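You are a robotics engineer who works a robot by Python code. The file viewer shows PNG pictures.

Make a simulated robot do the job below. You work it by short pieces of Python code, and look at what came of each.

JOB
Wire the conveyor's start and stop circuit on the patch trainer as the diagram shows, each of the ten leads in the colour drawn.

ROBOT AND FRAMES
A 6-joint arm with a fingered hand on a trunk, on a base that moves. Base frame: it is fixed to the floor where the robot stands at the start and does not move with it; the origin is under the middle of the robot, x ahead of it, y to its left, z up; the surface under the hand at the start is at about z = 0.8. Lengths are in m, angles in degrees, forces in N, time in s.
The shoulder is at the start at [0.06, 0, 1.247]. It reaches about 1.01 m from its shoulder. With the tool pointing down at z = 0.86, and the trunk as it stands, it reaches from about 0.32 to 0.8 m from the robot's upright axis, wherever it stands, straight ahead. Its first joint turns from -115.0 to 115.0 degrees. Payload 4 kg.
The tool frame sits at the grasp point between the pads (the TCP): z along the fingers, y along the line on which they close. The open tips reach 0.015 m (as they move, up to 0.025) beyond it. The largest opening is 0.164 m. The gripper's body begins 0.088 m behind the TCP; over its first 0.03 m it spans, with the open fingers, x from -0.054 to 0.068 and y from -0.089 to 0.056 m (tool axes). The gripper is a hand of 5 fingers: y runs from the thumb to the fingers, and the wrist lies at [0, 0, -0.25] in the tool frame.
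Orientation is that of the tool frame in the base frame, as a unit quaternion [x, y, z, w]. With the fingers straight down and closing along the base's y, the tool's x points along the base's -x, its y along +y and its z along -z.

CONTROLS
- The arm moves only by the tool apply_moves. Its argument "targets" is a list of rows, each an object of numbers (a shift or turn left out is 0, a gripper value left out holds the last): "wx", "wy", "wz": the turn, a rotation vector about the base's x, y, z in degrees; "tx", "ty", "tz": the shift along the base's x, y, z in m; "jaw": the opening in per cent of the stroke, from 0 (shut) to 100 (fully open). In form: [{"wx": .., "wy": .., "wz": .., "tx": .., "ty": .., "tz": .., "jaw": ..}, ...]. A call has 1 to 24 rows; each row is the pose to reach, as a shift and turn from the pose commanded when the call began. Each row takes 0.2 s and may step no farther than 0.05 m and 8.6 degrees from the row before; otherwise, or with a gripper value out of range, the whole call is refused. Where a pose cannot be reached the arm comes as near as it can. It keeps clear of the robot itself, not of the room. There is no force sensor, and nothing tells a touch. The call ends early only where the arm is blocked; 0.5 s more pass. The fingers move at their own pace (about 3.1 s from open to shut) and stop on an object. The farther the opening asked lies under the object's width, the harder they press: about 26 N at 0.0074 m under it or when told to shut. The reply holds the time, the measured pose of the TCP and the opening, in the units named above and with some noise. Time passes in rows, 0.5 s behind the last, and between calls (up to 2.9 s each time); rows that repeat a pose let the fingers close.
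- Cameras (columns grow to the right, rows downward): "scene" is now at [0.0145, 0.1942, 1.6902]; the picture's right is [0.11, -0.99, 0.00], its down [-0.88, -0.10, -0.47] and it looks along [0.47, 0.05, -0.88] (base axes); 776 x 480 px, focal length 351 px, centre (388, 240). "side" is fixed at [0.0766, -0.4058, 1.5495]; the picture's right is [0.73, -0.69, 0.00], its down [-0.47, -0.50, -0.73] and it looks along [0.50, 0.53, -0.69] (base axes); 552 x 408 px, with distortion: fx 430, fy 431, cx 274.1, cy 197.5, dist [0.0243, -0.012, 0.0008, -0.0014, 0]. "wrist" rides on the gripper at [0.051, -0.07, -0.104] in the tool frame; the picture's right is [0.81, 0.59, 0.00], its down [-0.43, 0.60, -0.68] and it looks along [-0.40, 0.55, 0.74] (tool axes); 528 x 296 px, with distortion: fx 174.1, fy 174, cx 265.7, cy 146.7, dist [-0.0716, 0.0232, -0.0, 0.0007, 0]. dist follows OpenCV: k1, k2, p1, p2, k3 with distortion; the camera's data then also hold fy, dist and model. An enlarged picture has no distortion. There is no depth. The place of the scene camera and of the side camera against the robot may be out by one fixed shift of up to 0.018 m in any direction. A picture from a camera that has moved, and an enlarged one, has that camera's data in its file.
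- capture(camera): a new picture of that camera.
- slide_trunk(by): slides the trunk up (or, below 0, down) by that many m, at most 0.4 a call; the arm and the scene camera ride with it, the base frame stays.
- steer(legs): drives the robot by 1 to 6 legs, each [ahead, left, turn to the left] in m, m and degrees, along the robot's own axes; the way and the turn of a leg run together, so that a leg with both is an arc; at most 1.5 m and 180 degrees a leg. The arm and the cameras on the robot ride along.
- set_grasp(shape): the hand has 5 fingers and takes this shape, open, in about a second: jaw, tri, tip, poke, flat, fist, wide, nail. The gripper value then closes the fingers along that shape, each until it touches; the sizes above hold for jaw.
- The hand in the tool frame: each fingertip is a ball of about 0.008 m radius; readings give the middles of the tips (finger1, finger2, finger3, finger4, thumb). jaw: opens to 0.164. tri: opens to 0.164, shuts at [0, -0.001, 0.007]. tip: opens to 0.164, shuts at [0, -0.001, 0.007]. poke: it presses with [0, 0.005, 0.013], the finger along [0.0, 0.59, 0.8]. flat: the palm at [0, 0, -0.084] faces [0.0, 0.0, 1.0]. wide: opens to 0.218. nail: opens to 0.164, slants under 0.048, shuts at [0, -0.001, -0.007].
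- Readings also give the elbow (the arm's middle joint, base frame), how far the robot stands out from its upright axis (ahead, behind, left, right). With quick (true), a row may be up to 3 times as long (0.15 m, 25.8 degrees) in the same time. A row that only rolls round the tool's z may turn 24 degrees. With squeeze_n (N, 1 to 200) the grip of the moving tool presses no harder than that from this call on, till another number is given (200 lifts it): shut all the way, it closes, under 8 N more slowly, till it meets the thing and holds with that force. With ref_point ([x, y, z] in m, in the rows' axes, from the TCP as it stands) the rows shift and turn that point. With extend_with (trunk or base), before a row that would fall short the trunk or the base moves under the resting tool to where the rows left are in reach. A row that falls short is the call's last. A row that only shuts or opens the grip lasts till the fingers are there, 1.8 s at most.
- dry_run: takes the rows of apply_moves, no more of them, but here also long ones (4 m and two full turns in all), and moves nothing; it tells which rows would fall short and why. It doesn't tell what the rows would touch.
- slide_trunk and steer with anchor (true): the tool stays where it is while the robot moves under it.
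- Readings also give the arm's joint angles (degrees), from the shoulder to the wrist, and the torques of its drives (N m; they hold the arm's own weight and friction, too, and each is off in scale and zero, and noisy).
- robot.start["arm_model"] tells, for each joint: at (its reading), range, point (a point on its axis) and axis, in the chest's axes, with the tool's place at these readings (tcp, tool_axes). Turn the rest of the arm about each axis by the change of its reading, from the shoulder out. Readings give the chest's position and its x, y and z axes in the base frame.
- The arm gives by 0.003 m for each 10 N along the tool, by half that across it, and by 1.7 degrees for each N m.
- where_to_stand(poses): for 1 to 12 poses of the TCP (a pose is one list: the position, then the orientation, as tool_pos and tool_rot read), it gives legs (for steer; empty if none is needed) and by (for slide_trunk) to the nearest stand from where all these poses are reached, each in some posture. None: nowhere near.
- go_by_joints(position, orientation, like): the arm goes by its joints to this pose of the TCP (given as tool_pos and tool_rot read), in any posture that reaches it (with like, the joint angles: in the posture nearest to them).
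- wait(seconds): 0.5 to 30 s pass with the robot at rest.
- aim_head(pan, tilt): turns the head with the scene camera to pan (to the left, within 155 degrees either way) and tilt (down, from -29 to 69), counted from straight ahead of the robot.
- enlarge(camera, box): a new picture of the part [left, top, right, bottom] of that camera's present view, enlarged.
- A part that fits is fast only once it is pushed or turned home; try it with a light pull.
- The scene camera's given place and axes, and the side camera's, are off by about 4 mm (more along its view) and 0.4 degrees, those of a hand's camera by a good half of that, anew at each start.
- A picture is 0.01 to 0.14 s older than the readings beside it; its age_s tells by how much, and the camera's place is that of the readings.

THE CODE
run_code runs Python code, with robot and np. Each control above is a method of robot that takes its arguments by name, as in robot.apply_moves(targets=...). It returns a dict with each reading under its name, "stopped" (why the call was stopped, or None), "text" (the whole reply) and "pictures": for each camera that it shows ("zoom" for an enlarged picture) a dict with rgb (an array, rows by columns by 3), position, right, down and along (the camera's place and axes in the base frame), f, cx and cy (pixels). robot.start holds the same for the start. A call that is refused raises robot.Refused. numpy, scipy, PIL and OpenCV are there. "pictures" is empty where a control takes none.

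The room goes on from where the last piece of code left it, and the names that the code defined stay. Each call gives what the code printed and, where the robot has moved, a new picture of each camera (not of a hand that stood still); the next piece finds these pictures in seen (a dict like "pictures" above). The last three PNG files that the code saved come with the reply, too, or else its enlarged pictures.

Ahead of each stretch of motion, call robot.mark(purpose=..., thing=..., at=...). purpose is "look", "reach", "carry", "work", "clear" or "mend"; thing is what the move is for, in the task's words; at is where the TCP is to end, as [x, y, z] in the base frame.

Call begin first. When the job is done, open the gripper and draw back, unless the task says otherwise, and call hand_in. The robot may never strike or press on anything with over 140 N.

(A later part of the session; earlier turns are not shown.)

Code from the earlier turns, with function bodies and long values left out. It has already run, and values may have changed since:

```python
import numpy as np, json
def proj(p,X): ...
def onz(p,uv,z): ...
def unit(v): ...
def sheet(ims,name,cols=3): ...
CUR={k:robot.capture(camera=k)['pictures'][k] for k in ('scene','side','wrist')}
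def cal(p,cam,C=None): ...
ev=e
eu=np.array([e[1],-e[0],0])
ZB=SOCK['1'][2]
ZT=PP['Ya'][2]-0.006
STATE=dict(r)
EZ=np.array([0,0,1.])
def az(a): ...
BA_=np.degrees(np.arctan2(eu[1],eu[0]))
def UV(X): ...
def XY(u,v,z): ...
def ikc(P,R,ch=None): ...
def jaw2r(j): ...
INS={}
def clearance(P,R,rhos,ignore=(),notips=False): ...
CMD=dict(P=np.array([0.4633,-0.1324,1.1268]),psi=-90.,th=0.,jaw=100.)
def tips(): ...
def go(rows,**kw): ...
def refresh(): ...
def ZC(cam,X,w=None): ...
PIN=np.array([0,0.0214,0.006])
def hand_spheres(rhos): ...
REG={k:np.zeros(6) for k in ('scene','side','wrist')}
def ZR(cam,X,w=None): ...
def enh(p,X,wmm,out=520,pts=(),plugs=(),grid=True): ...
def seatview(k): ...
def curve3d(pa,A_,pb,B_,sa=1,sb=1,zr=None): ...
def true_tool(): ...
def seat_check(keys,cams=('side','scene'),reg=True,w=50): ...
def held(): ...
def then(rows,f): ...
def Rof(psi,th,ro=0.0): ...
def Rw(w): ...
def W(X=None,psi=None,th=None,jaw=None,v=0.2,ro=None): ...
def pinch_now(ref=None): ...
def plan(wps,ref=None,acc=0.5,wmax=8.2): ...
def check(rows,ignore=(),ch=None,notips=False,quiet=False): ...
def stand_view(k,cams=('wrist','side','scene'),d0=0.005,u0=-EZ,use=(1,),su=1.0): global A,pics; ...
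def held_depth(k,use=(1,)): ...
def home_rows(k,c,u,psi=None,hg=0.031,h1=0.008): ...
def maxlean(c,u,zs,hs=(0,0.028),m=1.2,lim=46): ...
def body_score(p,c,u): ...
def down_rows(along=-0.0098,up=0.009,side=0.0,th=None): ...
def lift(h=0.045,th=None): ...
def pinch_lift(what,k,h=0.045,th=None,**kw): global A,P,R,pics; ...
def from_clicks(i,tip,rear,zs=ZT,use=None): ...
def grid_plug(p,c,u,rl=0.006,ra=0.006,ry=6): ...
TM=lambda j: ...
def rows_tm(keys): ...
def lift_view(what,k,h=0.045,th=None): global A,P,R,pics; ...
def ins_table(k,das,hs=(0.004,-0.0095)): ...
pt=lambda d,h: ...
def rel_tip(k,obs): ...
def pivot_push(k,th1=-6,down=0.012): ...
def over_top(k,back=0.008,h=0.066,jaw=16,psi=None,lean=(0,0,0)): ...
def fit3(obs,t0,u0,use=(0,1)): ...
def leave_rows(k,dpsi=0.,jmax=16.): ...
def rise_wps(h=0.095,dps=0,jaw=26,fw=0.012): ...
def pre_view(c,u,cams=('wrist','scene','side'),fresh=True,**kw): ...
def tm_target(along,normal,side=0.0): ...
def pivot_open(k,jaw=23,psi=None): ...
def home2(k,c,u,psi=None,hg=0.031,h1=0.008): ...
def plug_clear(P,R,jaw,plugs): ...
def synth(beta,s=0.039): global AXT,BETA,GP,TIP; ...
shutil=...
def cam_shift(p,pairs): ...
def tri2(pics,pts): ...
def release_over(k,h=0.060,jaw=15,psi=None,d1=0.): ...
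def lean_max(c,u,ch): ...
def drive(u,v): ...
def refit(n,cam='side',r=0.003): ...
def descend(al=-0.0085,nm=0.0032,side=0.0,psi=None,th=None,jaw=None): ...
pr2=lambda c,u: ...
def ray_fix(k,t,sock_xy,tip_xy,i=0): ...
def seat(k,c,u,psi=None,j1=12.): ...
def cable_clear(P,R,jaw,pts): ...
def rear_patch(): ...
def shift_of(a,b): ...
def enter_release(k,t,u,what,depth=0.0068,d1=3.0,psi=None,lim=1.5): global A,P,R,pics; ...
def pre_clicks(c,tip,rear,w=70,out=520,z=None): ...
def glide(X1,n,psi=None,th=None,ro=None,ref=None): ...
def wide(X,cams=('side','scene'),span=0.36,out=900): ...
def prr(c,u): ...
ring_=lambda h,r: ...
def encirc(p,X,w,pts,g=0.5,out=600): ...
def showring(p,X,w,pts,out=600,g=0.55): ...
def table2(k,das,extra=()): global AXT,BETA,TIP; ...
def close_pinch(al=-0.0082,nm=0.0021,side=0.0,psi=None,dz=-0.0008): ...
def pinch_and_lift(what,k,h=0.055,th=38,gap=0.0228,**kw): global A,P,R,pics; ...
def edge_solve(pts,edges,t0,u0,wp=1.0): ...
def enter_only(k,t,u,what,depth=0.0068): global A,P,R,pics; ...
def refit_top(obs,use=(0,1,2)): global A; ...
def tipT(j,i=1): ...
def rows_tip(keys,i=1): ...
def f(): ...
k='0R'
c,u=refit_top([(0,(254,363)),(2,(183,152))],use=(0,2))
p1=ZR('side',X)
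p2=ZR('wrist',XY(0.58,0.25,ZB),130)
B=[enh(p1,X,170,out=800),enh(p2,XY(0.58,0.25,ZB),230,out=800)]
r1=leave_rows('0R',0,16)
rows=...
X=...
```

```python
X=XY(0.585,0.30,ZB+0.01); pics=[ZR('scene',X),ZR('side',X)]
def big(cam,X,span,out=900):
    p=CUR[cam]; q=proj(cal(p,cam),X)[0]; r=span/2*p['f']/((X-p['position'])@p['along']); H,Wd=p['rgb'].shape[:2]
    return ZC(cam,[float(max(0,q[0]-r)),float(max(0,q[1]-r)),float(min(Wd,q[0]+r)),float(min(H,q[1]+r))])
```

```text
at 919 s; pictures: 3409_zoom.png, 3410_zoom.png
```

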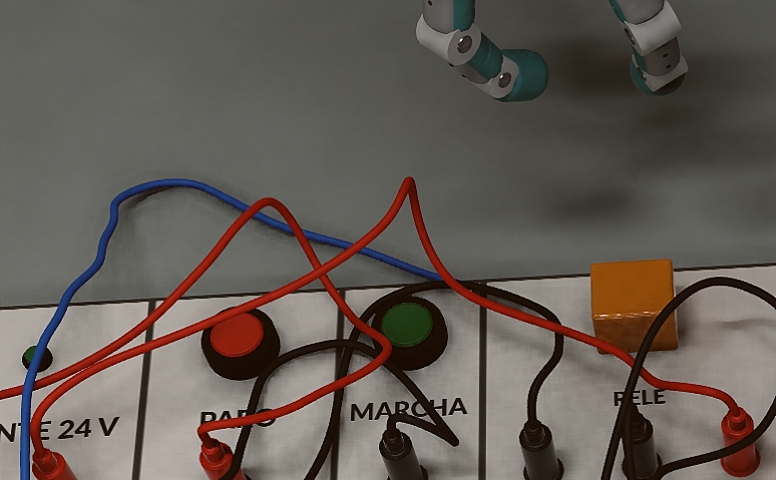

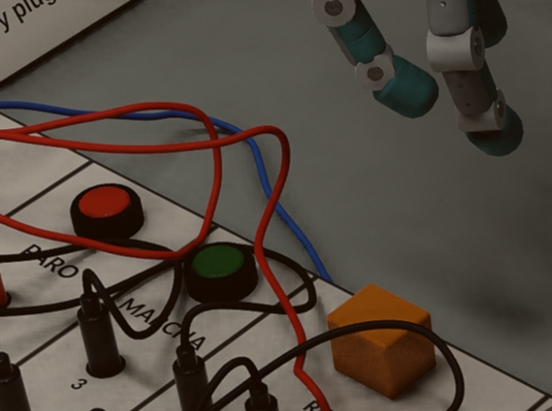

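```python
redS=[(330,264),(375,232),(398,203),(409,180),(416,215),(428,255),(455,285),(500,308),(560,330),(620,353),(655,381)]
redD=[(130,147),(200,146),(240,137),(270,129),(286,145),(282,180),(265,220),(259,250),(275,290),(298,325),(300,370),(315,395)]
print(curve3d(pics[0],redS,pics[1],redD))
print('blue scene',[np.round(UV(onz(pics[0],q,ZT+0.002))[:2],3).tolist() for q in ((440,277),(400,263),(350,247),(300,234),(250,208),(190,184))])
print('blue side',[np.round(UV(onz(pics[1],q,ZT+0.002))[:2],3).tolist() for q in ((328,280),(310,250),(275,205),(257,150),(225,127))])
X=XY(0.58,0.17,ZT+0.006); REG['wrist']=np.zeros(6); pw=[ZR('wrist',X,130)]; Aw=[enh(pw[0],X,120,out=800,pts=[XY(0.5675,v,z) for v in np.arange(0.1,0.26,0.02) for z in (ZT,ZB)])]; sheet([Aw[0][0]],'a.png')
```

```text
[[[603, 334, -32], [536, 311, 66]], [[590, 306, 9], [550, 294, 66]], [[586, 291, 35], [563, 286, 66]], [[574, 281, 66]], [[578, 283, 38], [549, 276, 78]], [[563, 280, 29], [517, 268, 97]], [[547, 268, 29], [487, 254, 120]], [[532, 249, 34]], [[518, 225, 38]], [[502, 201, 42]], [[489, 188, 41]]]
blue scene [[0.6, 0.286], [0.609, 0.305], [0.62, 0.328], [0.628, 0.351], [0.644, 0.374], [0.66, 0.403]]
blue side [[0.604, 0.296], [0.615, 0.318], [0.63, 0.355], [0.656, 0.392], [0.661, 0.418]]
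at 919 s; pictures: a.png
```

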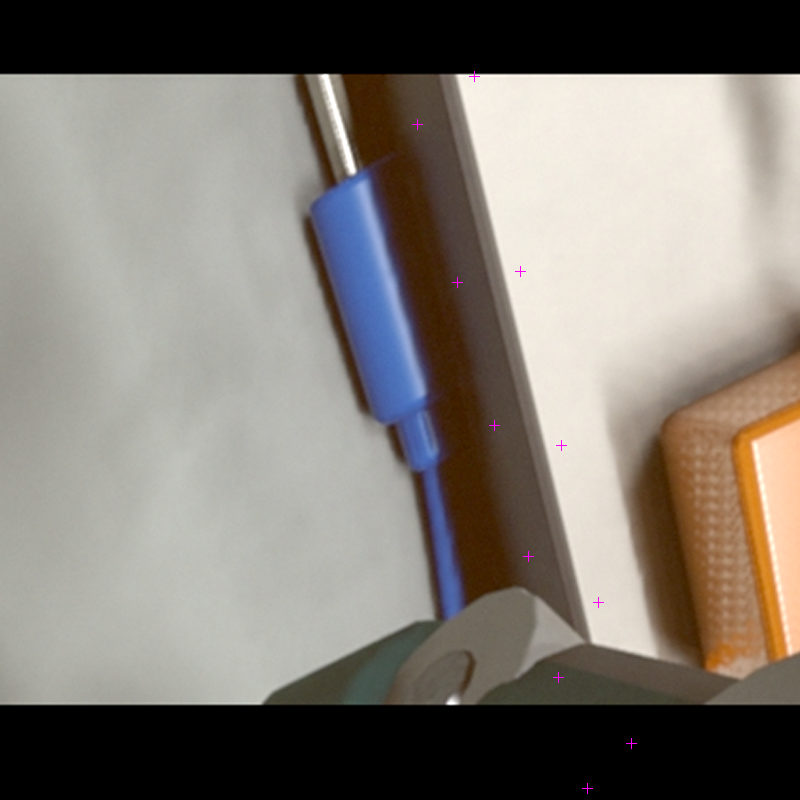

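```python
P,R=true_tool(); print('true-cmd',np.round(UV(P-CMD['P'])*1e3,1))
f_=lambda q,z:np.round(UV(onz(pw[0],Aw[0][1](q),z))[:2],4).tolist()
print('top edge',[f_(q,ZB) for q in ((456,76),(520,350),(590,640))])
print('plug',[f_(q,ZT+0.006) for q in ((317,76),(350,178),(426,462))],'cable',[f_(q,ZT+0.003) for q in ((440,540),(452,610))])
X=XY(0.59,0.26,ZT+0.003); pw2=ZR('wrist',X,130); B=enh(pw2,X,150,out=800,pts=[XY(0.57,v,ZT) for v in np.arange(0.2,0.34,0.02)]+[XY(0.59,v,ZT) for v in np.arange(0.2,0.34,0.02)]); sheet([B[0]],'a.png')
```

```text
true-cmd [4.3 0.1 2.4]
top edge [[0.5693, 0.139], [0.5695, 0.1677], [0.5696, 0.2042]]
plug [[0.5789, 0.1292], [0.5784, 0.1416], [0.5789, 0.1795]] cable [[0.5796, 0.1912], [0.5808, 0.2019]]
at 919 s; pictures: a.png
```

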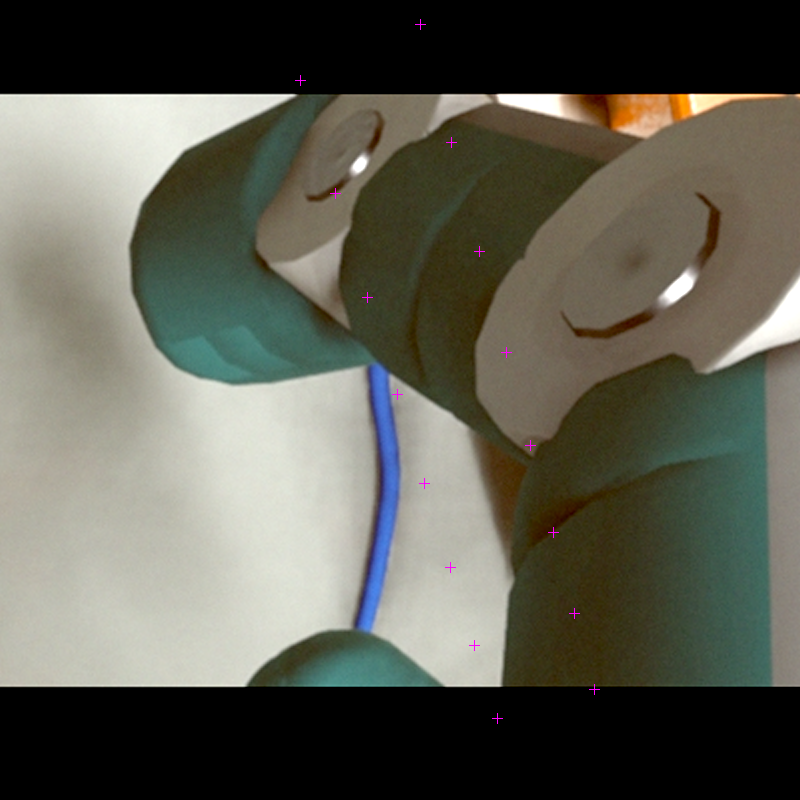

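```python
red3=[XY(*[x*1e-3 for x in p[:2]],ZB+p[2]*1e-3) for p in ((536,311,66),(550,294,66),(563,286,66),(578,282,60),(580,284,40),(563,280,29),(547,268,29),(532,249,34),(518,225,38),(502,201,42))]
red3b=[XY(*[x*1e-3 for x in p[:2]],ZB+p[2]*1e-3) for p in ((545,365,50),(575,360,50),(590,355,35),(570,345,20),(545,325,15))]
bluep=[XY(u_-0.002,v_,ZT+0.002) for u_,v_ in ((0.579,0.18),(0.581,0.202),(0.593,0.255),(0.596,0.28),(0.609,0.31),(0.622,0.33),(0.632,0.355))]
def cc2(P,R,jaw,pts):
    S,nm=hand_spheres([jaw2r(jaw)]*5); X=P+S[:,:3]@R.T; Q=np.vstack([np.linspace(a,b,15) for a,b in zip(pts[:-1],pts[1:])])
    d=np.linalg.norm(X[:,None]-Q[None],axis=2).min(1)-(S[:,3]-0.001)-0.00175; i=np.argmin(d); return round(float(d[i])*1e3,1),nm[i]
for hd in (-108,-120):
  for j in (60,70,80,90):
    for tl in (6,10):
        R_=Rof(hd+BA_,-tl*np.cos(np.radians(72)),tl*np.sin(np.radians(72))); X1=XY(0.5675+0.0115,0.238,ZT+0.0088); Pm=X1-R_@tipT(j,0); q=ikc(Pm,R_)
        print(hd,j,tl,[(float(a),b,c_) for a,b,c_ in clearance(Pm,R_,[jaw2r(j)]*5,ignore=('table',))[:2]],cc2(Pm,R_,j,red3),cc2(Pm,R_,j,red3b),cable_clear(Pm,R_,j,bluep),[round(((Pm+R_@tipT(j,i))[2]-ZT)*1e3) for i in range(5)],None if q is None else np.round(q[3:]))
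for u_ in (0.63,0.645,0.66):
    for hd in (-80,-90,-100,-115,-130):
        R_=Rof(hd+BA_,44); Pm=XY(u_,0.165,ZT+0.008)-R_@TM(23); q=ikc(Pm,R_); print(u_,hd,clearance(Pm,R_,[jaw2r(23)]*5,ignore=('table',))[0],cc2(Pm,R_,23,red3),None if q is None else np.round(q[3:]))
```

```text
-108 60 6 [(-11.3, 'board', 'f1'), (12.5, 'relay', 'f1')] (18.0, 'f1') (36.5, 'f2') {'f1tip': 0.7} [9, 13, 20, 20, 13] [ 88.  -5.  35. -41.]
-108 60 10 [(-13.5, 'board', 'f1'), (12.4, 'relay', 'f1')] (13.4, 'palm') (34.0, 'f2') {'f1tip': 0.7} [9, 16, 27, 27, 16] [ 92.  -9.  30. -36.]
-108 70 6 [(-8.1, 'board', 'f1'), (13.2, 'relay', 'f1')] (20.4, 'f1') (38.3, 'f2') {'f1tip': 0.7} [9, 14, 21, 21, 14] [ 86.  -5.  36. -41.]
-108 70 10 [(-10.3, 'board', 'f1'), (12.5, 'relay', 'f1')] (18.7, 'f1') (35.5, 'f2') {'f1tip': 0.7} [9, 17, 29, 29, 17] [ 90.  -9.  31. -37.]
-108 80 6 [(-4.5, 'board', 'f1'), (15.5, 'relay', 'f1')] (24.3, 'f1') (41.1, 'f2') {'f1tip': 0.7} [9, 14, 23, 23, 14] [ 84.  -4.  37. -42.]
-108 80 10 [(-6.8, 'board', 'f1'), (14.0, 'relay', 'f1')] (22.0, 'f1') (38.0, 'f2') {'f1tip': 0.7} [9, 18, 32, 32, 18] [ 89.  -9.  32. -37.]
-108 90 6 [(-0.5, 'board', 'f1'), (19.8, 'relay', 'f1')] (29.5, 'f1') (46.0, 'f2') {'f1tip': 0.7} [9, 15, 24, 24, 15] [ 83.  -4.  38. -42.]
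-108 90 10 [(-2.9, 'board', 'f1'), (17.5, 'relay', 'f1')] (27.0, 'f1') (42.3, 'f2') {'f1tip': 0.7} [9, 19, 34, 35, 19] [ 87.  -8.  33. -38.]
-120 60 6 [(-11.0, 'board', 'f1'), (16.8, 'relay', 'f1')] (15.4, 'f1') (50.3, 'f2') {'f1tip': 0.7} [9, 13, 20, 20, 13] [ 89.  -6.  36. -28.]
-120 60 10 [(-13.2, 'board', 'f1'), (17.0, 'relay', 'f1')] (13.0, 'f1') (47.0, 'f2') {'f1tip': 0.7} [9, 16, 27, 27, 16] [ 92. -12.  31. -22.]
-120 70 6 [(-7.9, 'board', 'f1'), (16.7, 'relay', 'f1')] (18.4, 'f1') (53.6, 'f2') {'f1tip': 0.7} [9, 14, 21, 21, 14] [ 87.  -6.  36. -28.]
-120 70 10 [(-10.1, 'board', 'f1'), (16.9, 'relay', 'f1')] (16.4, 'f1') (49.9, 'f2') {'f1tip': 0.7} [9, 17, 29, 29, 17] [ 91. -12.  32. -23.]
-120 80 6 [(-4.4, 'board', 'f1'), (17.5, 'relay', 'f1')] (23.1, 'f1') (58.3, 'f2') {'f1tip': 0.7} [9, 14, 23, 23, 14] [ 86.  -6.  37. -29.]
-120 80 10 [(-6.7, 'board', 'f1'), (16.9, 'relay', 'f1')] (20.3, 'f1') (54.3, 'f2') {'f1tip': 0.7} [9, 18, 32, 32, 18] [ 89. -12.  33. -24.]
-120 90 6 [(-0.5, 'board', 'f1'), (20.3, 'relay', 'f1')] (29.1, 'f1') (64.6, 'f2') {'f1tip': 0.7} [9, 15, 24, 24, 15] [ 84.  -6.  38. -30.]
-120 90 10 [(-2.8, 'board', 'f1'), (18.7, 'relay', 'f1')] (26.2, 'f1') (60.4, 'f2') {'f1tip': 0.7} [9, 19, 34, 35, 19] [ 88. -11.  34. -24.]
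0.63 -80 (np.float64(6.8), 'board', 'f2') (10.4, 'wrist') [ 74. -42.  70. -40.]
0.63 -90 (np.float64(8.6), 'relay', 'f1') (19.6, 'wrist') [ 67. -36.  77. -38.]
0.63 -100 (np.float64(6.4), 'relay', 'f1') (30.5, 'palm') [ 60. -31.  84. -34.]
0.63 -115 (np.float64(11.3), 'relay', 'f1') (45.2, 'palm') [ 48. -24.  93. -28.]
0.63 -130 (np.float64(16.3), 'board', 'f1') (57.5, 'palm') [ 36. -16. 102. -21.]
0.645 -80 (np.float64(19.2), 'board', 'f1') (21.3, 'wrist') [ 71. -42.  71. -42.]
0.645 -90 (np.float64(18.9), 'board', 'f1') (31.9, 'palm') [ 63. -36.  78. -39.]
0.645 -100 (np.float64(19.8), 'board', 'f1') (43.2, 'palm') [ 55. -31.  85. -36.]
0.645 -115 (np.float64(23.5), 'board', 'f1') (55.7, 'palm') [ 41. -24.  96. -30.]
0.645 -130 (np.float64(30.0), 'board', 'f1') (68.6, 'f1') [ 24. -17. 108. -23.]
0.66 -80 (np.float64(30.7), 'board', 'f1') (32.9, 'wrist') [ 67. -42.  72. -43.]
0.66 -90 (np.float64(30.4), 'board', 'f1') (44.4, 'palm') [ 59. -37.  80. -41.]
0.66 -100 (np.float64(31.5), 'board', 'f1') (56.7, 'palm') [ 49. -32.  87. -38.]
0.66 -115 (np.float64(35.9), 'board', 'f1') (67.5, 'palm') [ 32. -25. 100. -33.]
0.66 -130 (np.float64(43.4), 'board', 'f1') (76.4, 'f1') None
at 919 s; pictures: none, as the robot has not moved
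```

```python
hd=-118; j=98; tl=5.0; th_,ro_=-tl*np.cos(np.radians(72)),tl*np.sin(np.radians(72))
X1=XY(0.5835,0.283,ZT+0.0075); R_=Rof(hd+BA_,th_,ro_); Pm=X1-R_@tipT(j,0)
print([(float(a),b,c_) for a,b,c_ in clearance(Pm,R_,[jaw2r(j)]*5,ignore=('table',))[:3]],[np.round(UV(Pm+R_@tipT(j,i))-[0,0,ZT],3).tolist() for i in range(5)])
for dz in (0,0.02,0.04,0.06,0.08,0.1,0.12):
    print(dz,[cc2(Pm+EZ*dz+eu*du,R_,j,red3) for du in (0,0.01,0.02,0.03)],cc2(Pm+EZ*dz,R_,j,red3b))
print(np.round(UV(pinch_now(tipT(CMD['jaw'],0)))-[0,0,ZT],3),CMD)
```

```text
[(7.0, 'board', 'f1tip'), (17.8, 'MARCHA', 'f1tip'), (34.6, 'relay', 'cam')] [[0.583, 0.283, 0.007], [0.658, 0.355, 0.013], [0.749, 0.307, 0.021], [0.731, 0.204, 0.021], [0.629, 0.19, 0.013]]
0 [(7.7, 'f1'), (16.3, 'f1'), (23.8, 'f1'), (32.2, 'f1')] (48.4, 'f1')
0.02 [(-3.1, 'f1'), (6.7, 'f1'), (16.7, 'f1'), (26.6, 'f1')] (47.6, 'f1')
0.04 [(-3.9, 'f1'), (5.4, 'f1'), (15.3, 'f1'), (25.2, 'f1')] (47.1, 'f1')
0.06 [(-5.5, 'f1'), (4.1, 'f1'), (14.0, 'f1'), (24.0, 'f1')] (47.5, 'f1tip')
0.08 [(-5.9, 'f1tip'), (4.0, 'f1tip'), (13.9, 'f1tip'), (23.9, 'f1tip')] (53.0, 'f1tip')
0.1 [(-3.6, 'f1tip'), (6.0, 'f1tip'), (15.9, 'f1tip'), (25.8, 'f1tip')] (63.6, 'f1tip')
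0.12 [(13.2, 'f1tip'), (17.6, 'f1tip'), (24.3, 'f1tip'), (32.3, 'f1tip')] (74.3, 'f1tip')
[0.604 0.184 0.136] {'P': array([0.596 , 0.3176, 0.9371]), 'psi': np.float64(-70.0), 'th': np.float64(10.000000000000002), 'jaw': 45.0, 'ro': np.float64(0.0)}
at 919 s; pictures: none, as the robot has not moved
```

```python
def rows_tip2(keys,i=0):
    k0=np.array([*pinch_now(tipT(CMD['jaw'],i)),CMD['psi'],CMD['th'],CMD['jaw'],CMD['ro']]); out=[]
    for X,ps_,th,j,ro,n in keys:
        k1=np.array([*X]+[a if b is None else b for a,b in zip(k0[3:],(ps_,th,j,ro))])
        for m in range(1,n+1):
            d=k0+(k1-k0)*m/n; out.append(dict(P=d[:3]-Rof(d[3],d[4],d[6])@tipT(d[5],i),psi=d[3],th=d[4],jaw=float(d[5]),ro=d[6]))
        k0=k1
    return out
rows=rows_tip2([(XY(0.592,0.245,ZT+0.085),hd+BA_,th_,94,ro_,8),(XY(0.581,0.254,ZT+0.045),None,None,98,None,2),(XY(0.580,0.255,ZT+0.016),None,None,None,None,2),(XY(0.580,0.255,ZT+0.0065),None,None,None,None,2),
                (XY(0.625,0.255,ZT+0.0062),None,None,78,None,8)])
check(rows); print(min(cc2(w['P'],Rw(w),w['jaw'],red3) for w in rows))
for w in rows[:12:1]: print(np.round(UV(w['P']+Rw(w)@tipT(w['jaw'],0))-[0,0,ZT],3),cc2(w['P'],Rw(w),w['jaw'],red3),clearance(w['P'],Rw(w),[jaw2r(w['jaw'])]*5,ignore=('table',))[0])
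```

```text
22 rows; joints [-38.  45.  71. -10.  41. -62.] [-36.  60.  81.  -4.  57. -32.] jump 5 OK | nearest [(-2.8, 'table', 'f1tip', 20), (3.5, 'board', 'f1tip', 11), (27.9, 'MARCHA', 'f1tip', 11)]
(17.5, 'f1')
[0.602 0.191 0.129] (43.3, 'f2') (np.float64(60.2), 'relay', 'f1tip')
[0.601 0.199 0.123] (39.4, 'f2') (np.float64(54.6), 'relay', 'f1tip')
[0.599 0.207 0.117] (40.1, 'f2') (np.float64(49.1), 'relay', 'f1tip')
[0.598 0.214 0.11 ] (44.9, 'f2') (np.float64(44.0), 'relay', 'f1tip')
[0.596 0.222 0.104] (52.2, 'f2tip') (np.float64(39.9), 'relay', 'f1tip')
[0.595 0.23  0.098] (44.3, 'f1') (np.float64(37.7), 'relay', 'f1tip')
[0.593 0.237 0.091] (36.5, 'f1') (np.float64(37.6), 'relay', 'f1tip')
[0.592 0.245 0.085] (29.1, 'f1') (np.float64(37.9), 'board', 'f1tip')
[0.586 0.249 0.065] (23.2, 'f1') (np.float64(18.6), 'board', 'f1tip')
[0.581 0.254 0.045] (17.5, 'f1') (np.float64(4.5), 'board', 'f1tip')
[0.58  0.254 0.031] (17.9, 'f1') (np.float64(4.0), 'board', 'f1tip')
[0.58  0.255 0.016] (19.4, 'f1') (np.float64(3.5), 'board', 'f1tip')
at 919 s; pictures: none, as the robot has not moved
```

```python
robot.mark(purpose='mend',thing='second blue plug, rolled against the board wall: draw it out by its lead',at=[float(x) for x in rows[-1]['P']])
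go(rows); tips(); refresh(); REG['wrist']=np.zeros(6)
X=XY(0.61,0.20,ZT+0.006); pics=[ZR('wrist',X,200),ZR('scene',X),ZR('side',X)]
A=[enh(p,X,170,out=600) for p in pics]; sheet([a[0] for a in A],'a.png')
```

```text
t 923.8 err mm [ 1.8 -1.4 -0.9] deg [ 0.1  0.1 -0.2] width 0.1245 q [-36.  59.  72.  -4.  45. -34.] stopped None
tips mm [[78.0, -25.6, 4.5], [42.7, 57.5, 7.4], [-43.1, 57.6, 7.1], [-68.1, -21.8, 6.6], [0.3, -71.0, 6.9]]
at 924 s; pictures: scene, wrist, side, a.png
```

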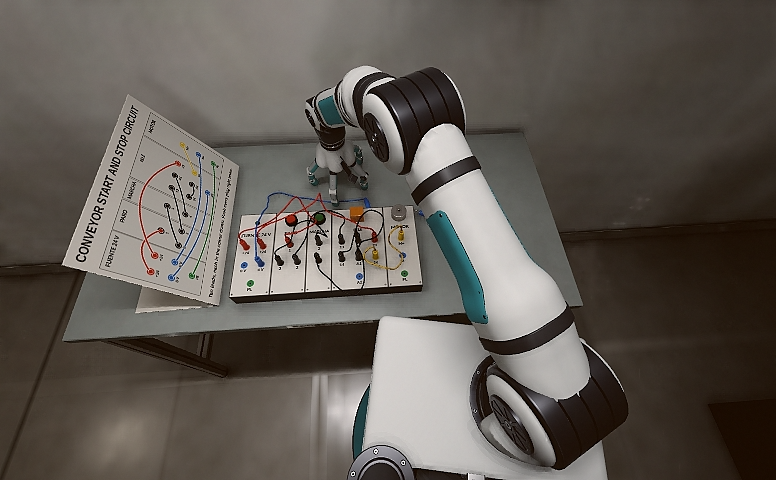

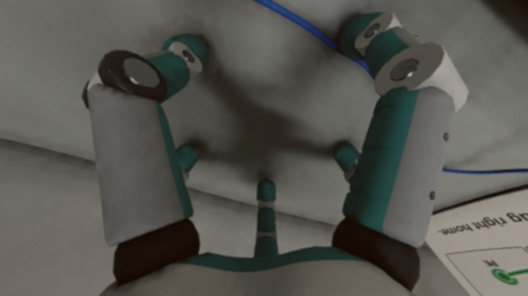

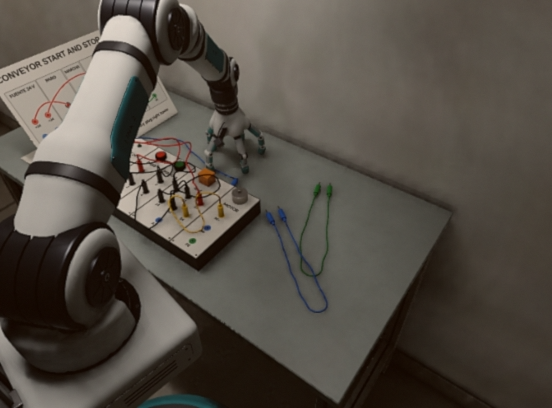

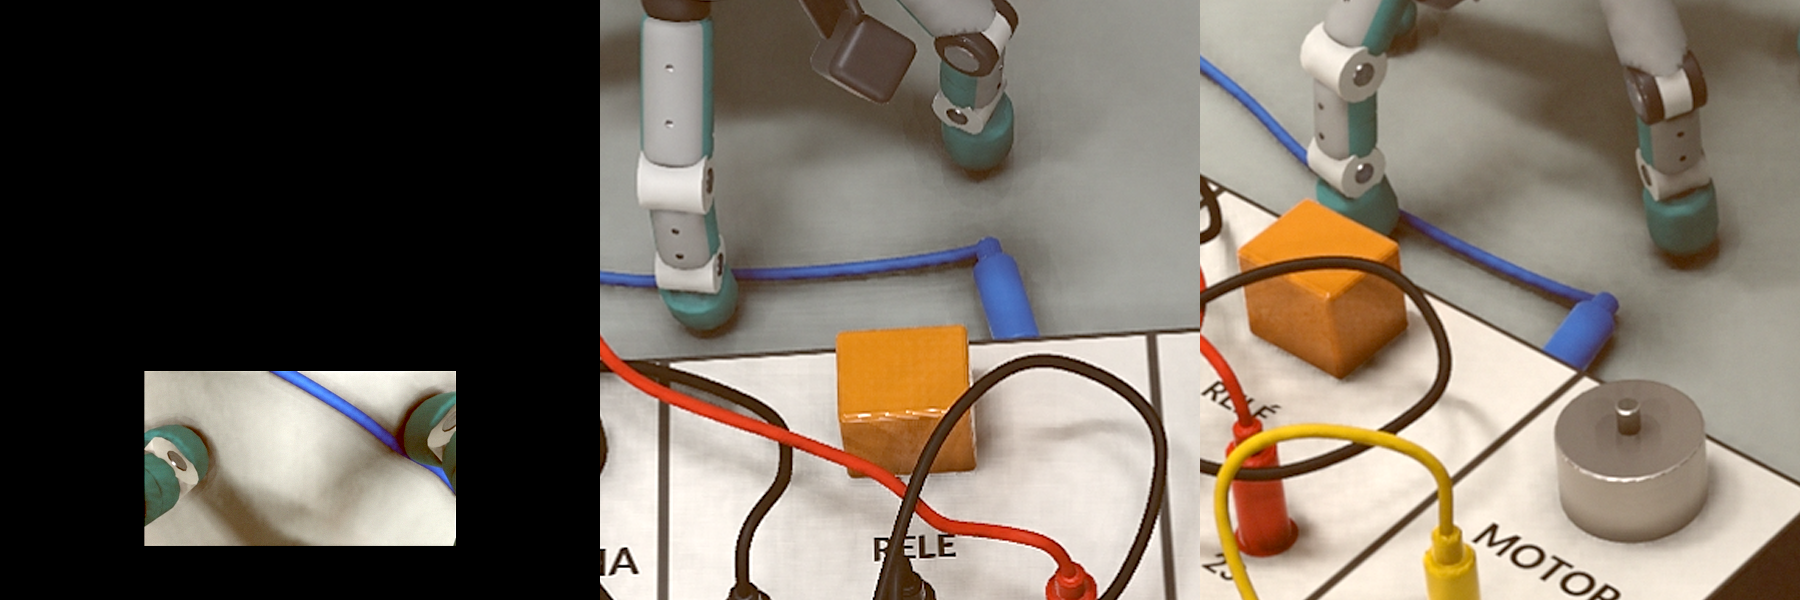

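```python
r1_=onz(pics[1],A[1][1]((389,243)),ZT+0.006); r2_=onz(pics[2],A[2][1]((408,301)),ZT+0.006); f1_=onz(pics[1],A[1][1]((416,335)),ZT+0.006); f2_=onz(pics[2],A[2][1]((366,360)),ZT+0.006)
print(np.round([UV(x)[:2] for x in (r1_,r2_,f1_,f2_)],4))
rr=(r1_+r2_)/2; uu=unit(unit(f1_-r1_)+unit(f2_-r2_)); cB=rr+uu*0.0225; uB=uu; print(np.round(UV(cB),4),np.degrees(np.arctan2(uu[1],uu[0]))-BA_)
P,R=true_tool(); T=np.array(STATE['fingertips']); print('f1 true',np.round(UV(P+R@T[0])-[0,0,ZT],4),'cmd',np.round(UV(pinch_now(tipT(CMD['jaw'],0)))-[0,0,ZT],4),'true-cmd',np.round(UV(P-CMD['P'])*1e3,1))
print('cable',[np.round(UV(onz(pics[1],A[1][1](q),ZT+0.002))[:2],3).tolist() for q in ((0,277),(150,274),(270,266),(370,255))])
sheet([enh(p,X,170,out=600,plugs=[(cB,uB)],pts=[P+R@T[0]])[0] for p in pics[1:]],'a.png')
```

```text
[[0.6279 0.174 ]
 [0.6277 0.175 ]
 [0.5959 0.1677]
 [0.6015 0.1684]]
[0.6058 0.1696 0.8035] -167.323052385508
f1 true [0.6186 0.2558 0.0089] cmd [0.625  0.255  0.0062] true-cmd [ 3.7 -0.9  1.6]
cable [[0.627, 0.286], [0.625, 0.243], [0.625, 0.208], [0.627, 0.18]]
at 924 s; pictures: a.png
```

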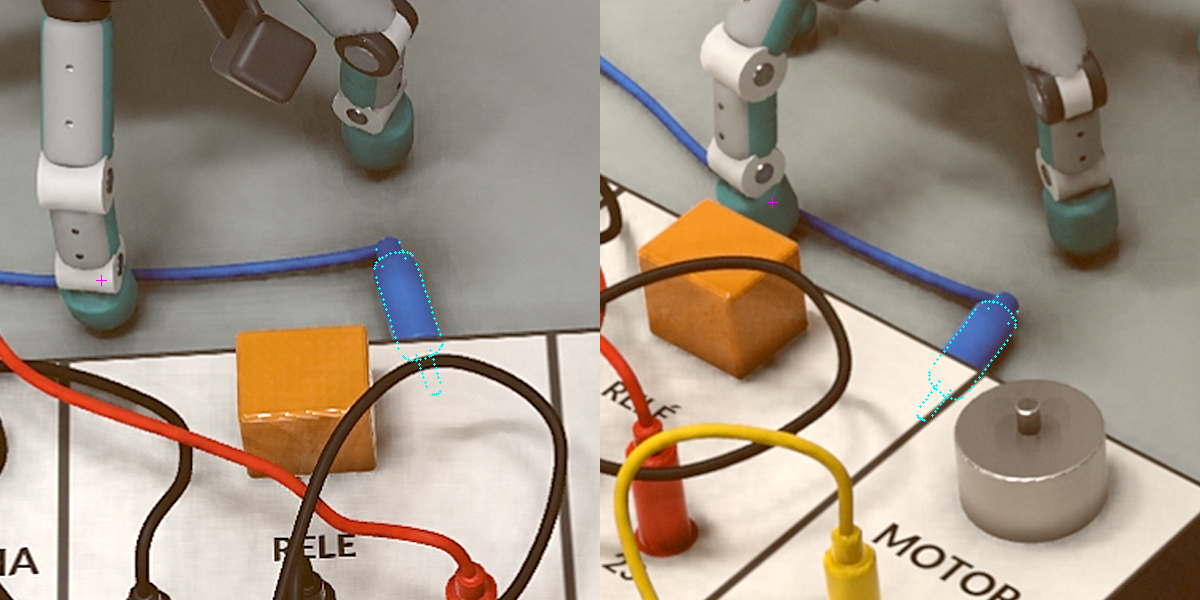

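```python
z1=ZT+0.0088; Jn=XY(0.643,0.175,z1)
arc=lambda a,r=0.031:Jn+az(BA_+a)*r
rows=rows_tip2([(XY(0.645,0.255,ZT+0.0064),None,None,72,None,3),(XY(0.630,0.250,ZT+0.0075),None,None,None,None,2),(XY(0.617,0.215,z1),None,None,68,None,3),(XY(0.6125,0.192,z1),None,None,None,None,2),
                (arc(185),None,None,None,None,3),(arc(215),None,None,None,None,2),(arc(235),None,None,None,None,2),(arc(250),None,None,None,None,1)])
if check(rows):
    go(rows); tips(); refresh(); REG['wrist']=np.zeros(6)
    X=XY(0.635,0.165,ZT+0.006); pics=[ZR('wrist',X,200),ZR('scene',X),ZR('side',X)]
    A=[enh(p,X,170,out=600) for p in pics]; sheet([a[0] for a in A],'a.png')
```

```text
18 rows; joints [-36.  53.  67.  -4.  37. -43.] [-27.  62.  85.  -3.  47. -34.] jump 3 OK | nearest [(-2.7, 'table', 'f1tip', 0), (19.6, 'board', 'f1', 12), (26.5, 'relay', 'f1', 11)]
t 928.7 err mm [ 0.  -1.3 -0.6] deg [ 0.1 -0.  -0.2] width 0.1114 q [-27.  53.  83.  -3.  39. -43.] stopped None
tips mm [[58.2, -19.8, 5.6], [36.7, 51.4, 6.7], [-36.9, 50.5, 6.8], [-60.6, -19.2, 6.4], [0.0, -63.9, 7.5]]
at 929 s; pictures: scene, wrist, side, a.png
```

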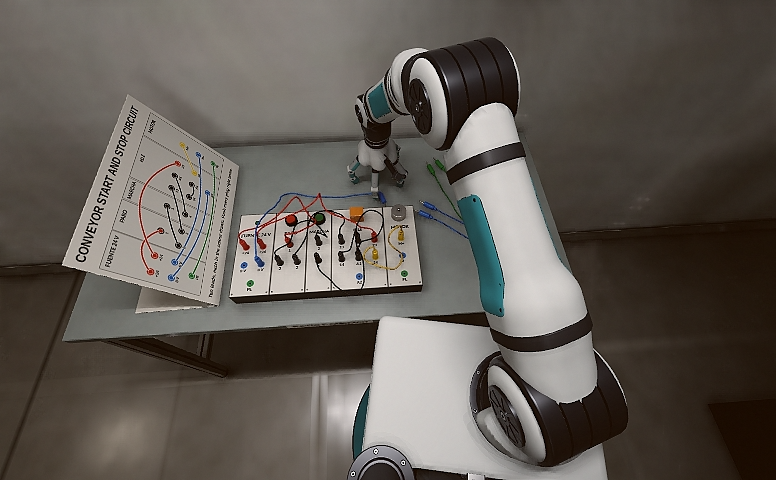

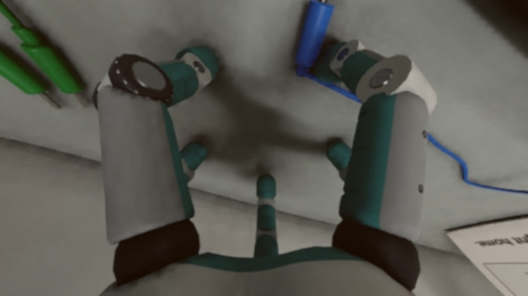

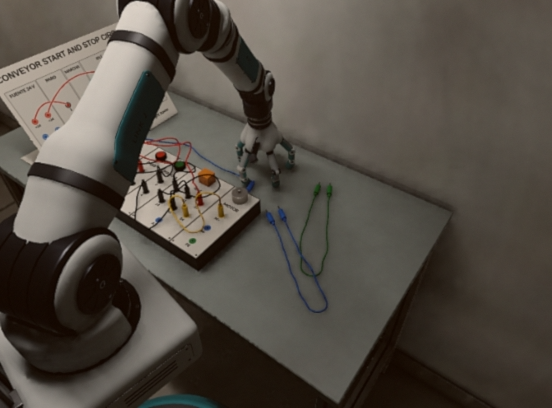

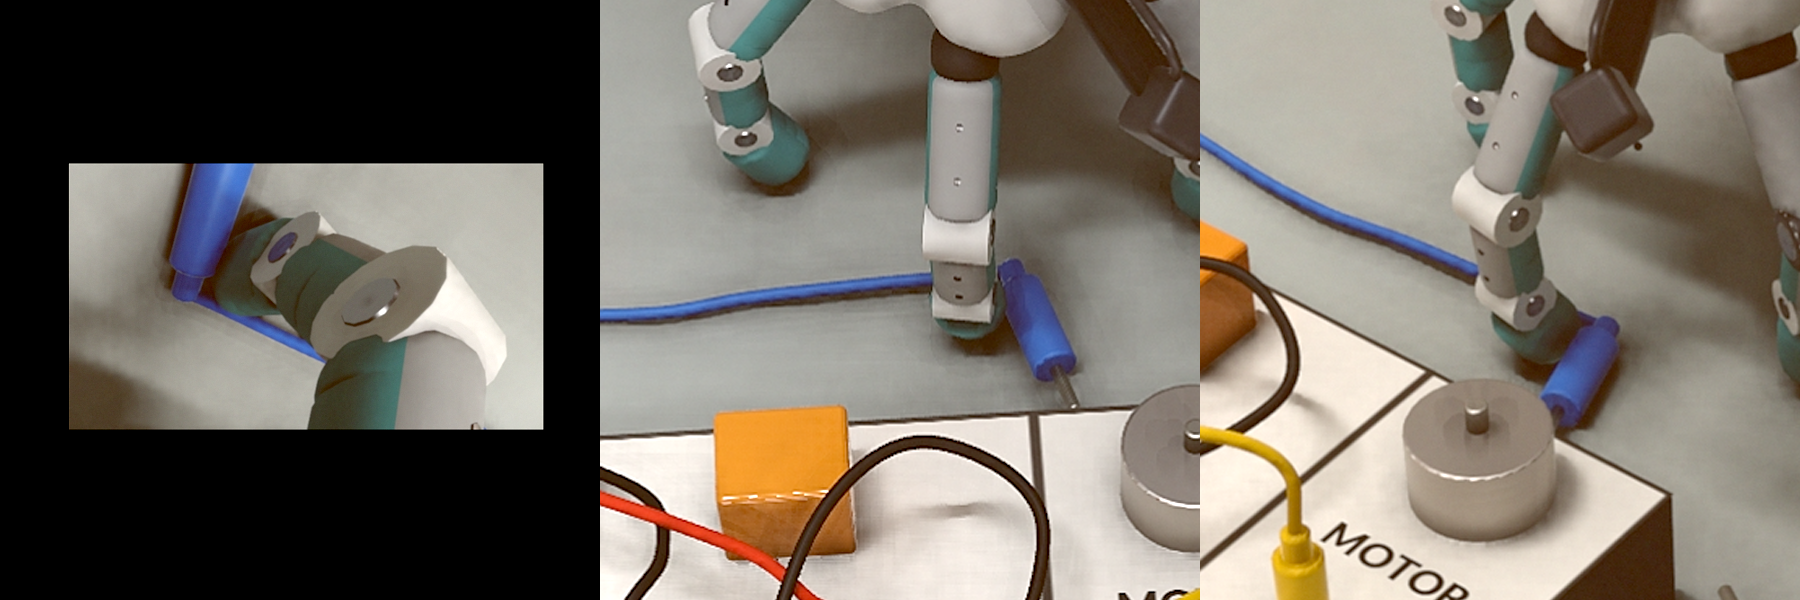

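```python
cB,uB=from_clicks(1,(475,406),(411,265),use=(1,2))
cabB=[onz(pics[1],A[1][1](q),ZT+0.003) for q in ((400,275),(300,281),(150,298),(0,316))]
P,R=true_tool(); print(np.round(UV(pinch_now(tipT(CMD['jaw'],0))),4),[np.round(UV(x)[:2],3).tolist() for x in cabB])
ps0=np.degrees(np.arctan2(uB[1],uB[0]))
for dp in (0,10,20):
    for th in (16,20,24,28):
        line=[]
        for j,al in ((24,-0.002),(15,-0.002)):
            R_=Rof(ps0+dp,th); Pm=cB+uB*al+EZ*0.003-R_@TM(j if j>20 else 20); q=ikc(Pm,R_); cl=clearance(Pm,R_,[jaw2r(j)]*5,ignore=('table',))[0]
            line.append((float(cl[0]),cl[1],cl[2]))
            if j>20: line.append((cable_clear(Pm,R_,j,cabB),plug_clear(Pm,R_,j,{'':(cB,uB)})[0][1:]))
        print(dp,th,line,None if q is None else np.round(q[3:]))
```

```text
[0.623  0.127  0.8035] -162.9 [60, 47] 0.155
[0.6324 0.1459 0.8063] [[0.644, 0.136], [0.644, 0.165], [0.641, 0.208], [0.638, 0.25]]
0 16 [(-4.4, 'motor', 'f5'), ({}, (1.5, 'f3tip')), (1.0, 'board', 'f5')] [82.  0. 59. -0.]
0 20 [(-0.3, 'board', 'f5'), ({}, (1.5, 'f3tip')), (5.5, 'board', 'f5')] [77.  0. 65. -0.]
0 24 [(2.7, 'board', 'f5'), ({}, (1.5, 'f3tip')), (8.8, 'board', 'f5')] [72.  0. 71. -0.]
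0 28 [(5.4, 'board', 'f5'), ({}, (1.5, 'f3tip')), (12.0, 'board', 'f5')] [66.  0. 77. -0.]
10 16 [(-5.4, 'motor', 'f5'), ({}, (1.3, 'f2tip')), (1.4, 'motor', 'f5')] [82. -3. 59. -7.]
10 20 [(0.8, 'motor', 'f5'), ({}, (1.3, 'f2tip')), (6.1, 'motor', 'f5')] [77. -3. 65. -7.]
10 24 [(5.7, 'board', 'f5'), ({}, (1.3, 'f2tip')), (11.5, 'board', 'f5')] [72. -4. 71. -7.]
10 28 [(8.3, 'board', 'f5'), ({}, (1.3, 'f2tip')), (14.4, 'board', 'f5')] [66. -4. 77. -7.]
20 16 [(-1.3, 'board', 'f1'), ({}, (0.6, 'f2tip')), (2.7, 'board', 'f1')] [ 82.  -6.  58. -15.]
20 20 [(1.2, 'board', 'f1'), ({}, (0.6, 'f2tip')), (5.6, 'board', 'f1')] [ 78.  -7.  64. -14.]
20 24 [(3.8, 'board', 'f1'), ({}, (0.6, 'f2tip')), (8.5, 'board', 'f1')] [ 73.  -7.  70. -13.]
20 28 [(6.5, 'board', 'f1'), ({}, (0.6, 'f2tip')), (11.2, 'board', 'f1')] [ 68.  -8.  76. -13.]
at 929 s; pictures: none, as the robot has not moved
```

```python
X0=pinch_now(); ps=ps0+8; R_=Rof(ps,27); Ph=cB-uB*0.003+EZ*0.026-R_@TM(24)
rows=plan([W(X0+EZ*0.024,v=0.08),W(Ph+R_@PIN+EZ*0.006+eu*0.008,psi=ps,th=25,ro=0,jaw=27,v=0.08),W(Ph+R_@PIN,th=27,jaw=24,v=0.05)])
if check(rows):
    go(rows); tips(); c2,u2=pre_view(cB+eu*0.004,uB,ry=5,rl=0.006,ra=0.006)
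```

```text
10 rows; joints [-29.  51.  69.  -8.  40. -43.] [-27.  61.  83.  -3.  77.  -5.] jump 9 OK | nearest [(11.4, 'board', 'f5tip', 9), (12.9, 'table', 'f1tip', 0), (18.9, 'motor', 'f5', 9)]
t 931.2 err mm [ 0.1 -2.4 -1.6] deg [ 0.  -0.6 -0.2] width 0.0391 q [-29.  60.  70.  -3.  76.  -5.] stopped None
tips mm [[25.1, -8.1, 6.1], [14.7, 20.9, 5.4], [-14.9, 21.5, 7.0], [-23.7, -8.1, 5.6], [-0.5, -27.1, 5.8]]
true-cmd [ 2.8 -1.8  0.9] plug moved [0.2 3.2 0. ] 2.5 score 1.85 | tips along/left/normal [[3.2, -10.0, 28.4], [0.6, 19.5, 26.9]] heights [34.4 32.9]
at 931 s; pictures: scene, wrist, side, a.png
```

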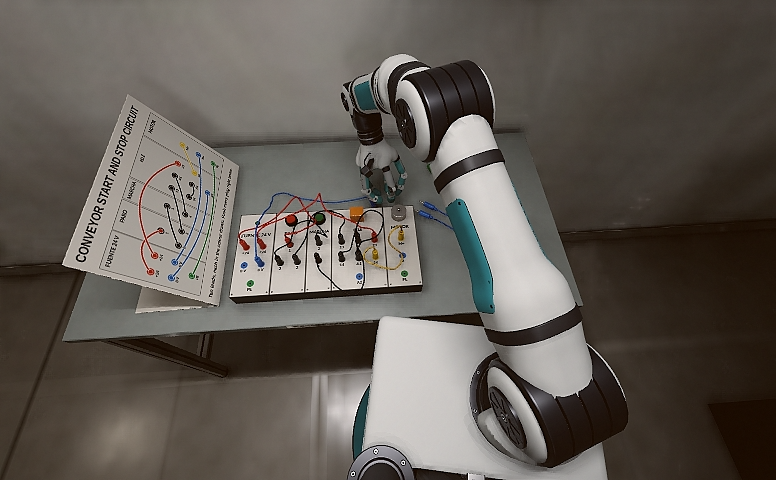

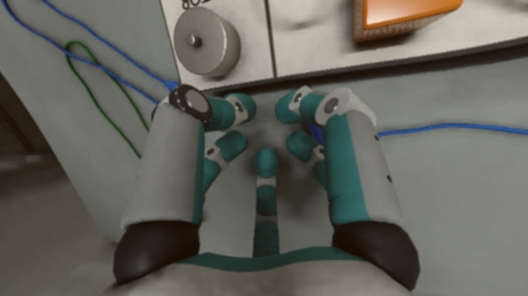

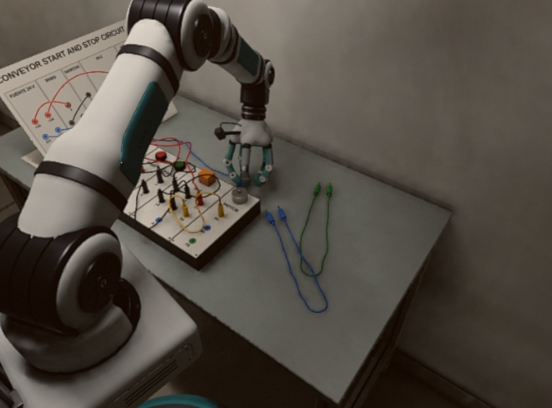

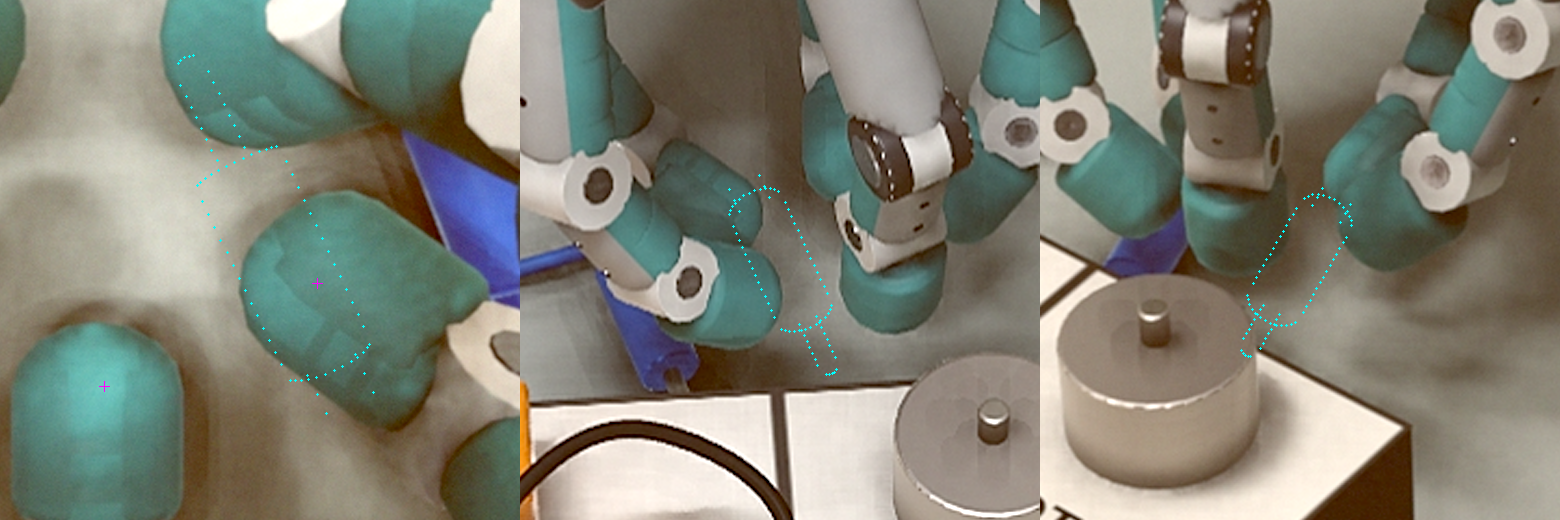

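```python
X=XY(0.613,0.158,ZT+0.006); pics=[ZR('wrist',X,130),ZR('scene',X),ZR('side',X)]
cB2,uB2=refit((X,uB),cam='scene',r=0.008)
A=[enh(p,X,90,out=600,plugs=[(cB2,uB2)]) for p in pics]; sheet([a[0] for a in A],'a.png')
ps0=np.degrees(np.arctan2(uB2[1],uB2[0]))
for dp in (0,8,16):
    for th in (26,29,32):
        line=[]
        for j,al in ((23,-0.007),(15,-0.007)):
            R_=Rof(ps0+dp,th); Pm=cB2+uB2*al+EZ*0.003-R_@TM(j if j>20 else 20); q=ikc(Pm,R_); cl=clearance(Pm,R_,[jaw2r(j)]*5,ignore=('table',))[0]
            line.append((float(cl[0]),cl[1],cl[2]))
        print(dp,th,line,None if q is None else np.round(q[3:]))
```

```text
[0.6126 0.156  0.8035] -162.9 3.76
0 26 [(-0.6, 'board', 'f5'), (4.9, 'board', 'f5')] [67.  1. 75.  2.]
0 29 [(1.7, 'board', 'f5'), (7.3, 'board', 'f5')] [63.  1. 80.  2.]
0 32 [(3.3, 'board', 'f5'), (9.1, 'board', 'f5')] [58.  1. 85.  2.]
8 26 [(1.6, 'board', 'f5'), (6.8, 'board', 'f5')] [68. -2. 75. -3.]
8 29 [(3.7, 'board', 'f5'), (9.2, 'board', 'f5')] [63. -2. 80. -3.]
8 32 [(5.4, 'board', 'f5'), (10.9, 'board', 'f5')] [58. -2. 84. -3.]
16 26 [(2.2, 'board', 'f1'), (6.2, 'board', 'f1')] [68. -5. 74. -9.]
16 29 [(4.2, 'board', 'f1'), (8.0, 'board', 'f1')] [64. -5. 79. -9.]
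16 32 [(6.3, 'board', 'f1'), (9.9, 'board', 'f1')] [59. -6. 84. -9.]
at 931 s; pictures: a.png
```

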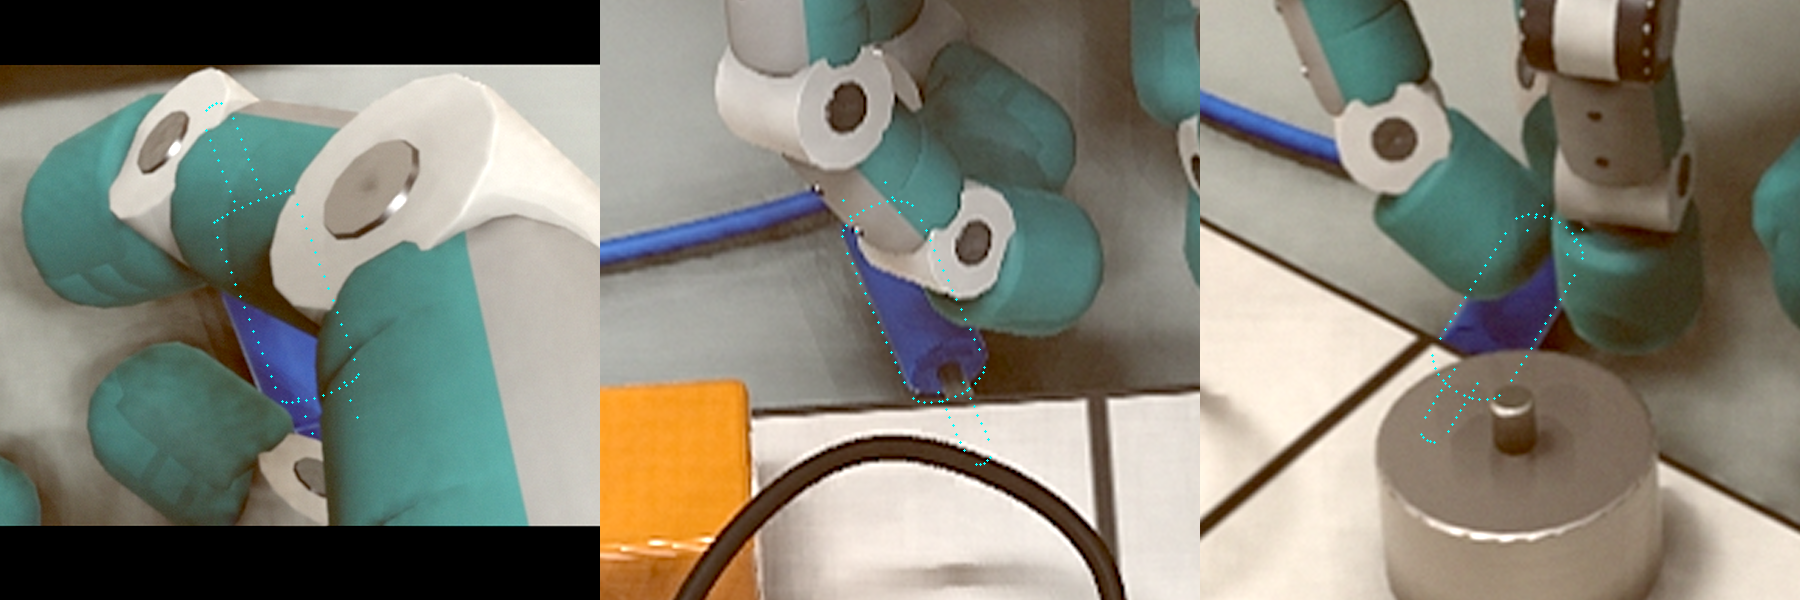

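```python
X0=pinch_now(TM(CMD['jaw'])); Xg=cB2-uB2*0.008+eu*0.0015+ev*0.001
rows=rows_tm([(Xg+EZ*0.018,ps0+9,28,24.5,3)])
if check(rows):
    go(rows); tips(); c2,u2=pre_view(cB2+eu*0.004,uB2,ry=4,rl=0.005,ra=0.005)
    P,R=true_tool(); Pw=ZR('wrist',XY(0.5675,0.15,ZB),200); print('board top edge marks'); sheet([enh(Pw,XY(0.575,0.15,ZB-0.01),120,out=700,pts=[XY(0.5675,v,ZB) for v in np.arange(0.09,0.22,0.015)])[0]],'b.png')
```

```text
3 rows; joints [-32.  62.  66.  -3.  77.  -5.] [-30.  63.  68.  -2.  79.  -4.] jump 2 OK | nearest [(5.2, 'board', 'f5tip', 2), (14.9, 'relay', 'f1', 2), (15.0, 'table', 'f2tip', 2)]
t 932.3 err mm [ 2.5 -1.5 -2. ] deg [-0.1 -0.1 -0.2] width 0.0387 q [-32.  63.  66.  -2.  79.  -4.] stopped None
tips mm [[26.0, -8.8, 6.8], [16.7, 23.2, 6.0], [-16.9, 23.3, 6.8], [-25.9, -8.2, 5.5], [-0.3, -27.8, 6.9]]
true-cmd [ 4.2 -0.9  0.8] plug moved [ 2.1 -0.3  0. ] -1.0 score 4.61 | tips along/left/normal [[-5.4, -16.8, 18.9], [-10.9, 16.3, 18.3]] heights [24.9 24.3]
board top edge marks
at 932 s; pictures: scene, wrist, side, a.png, b.png
```

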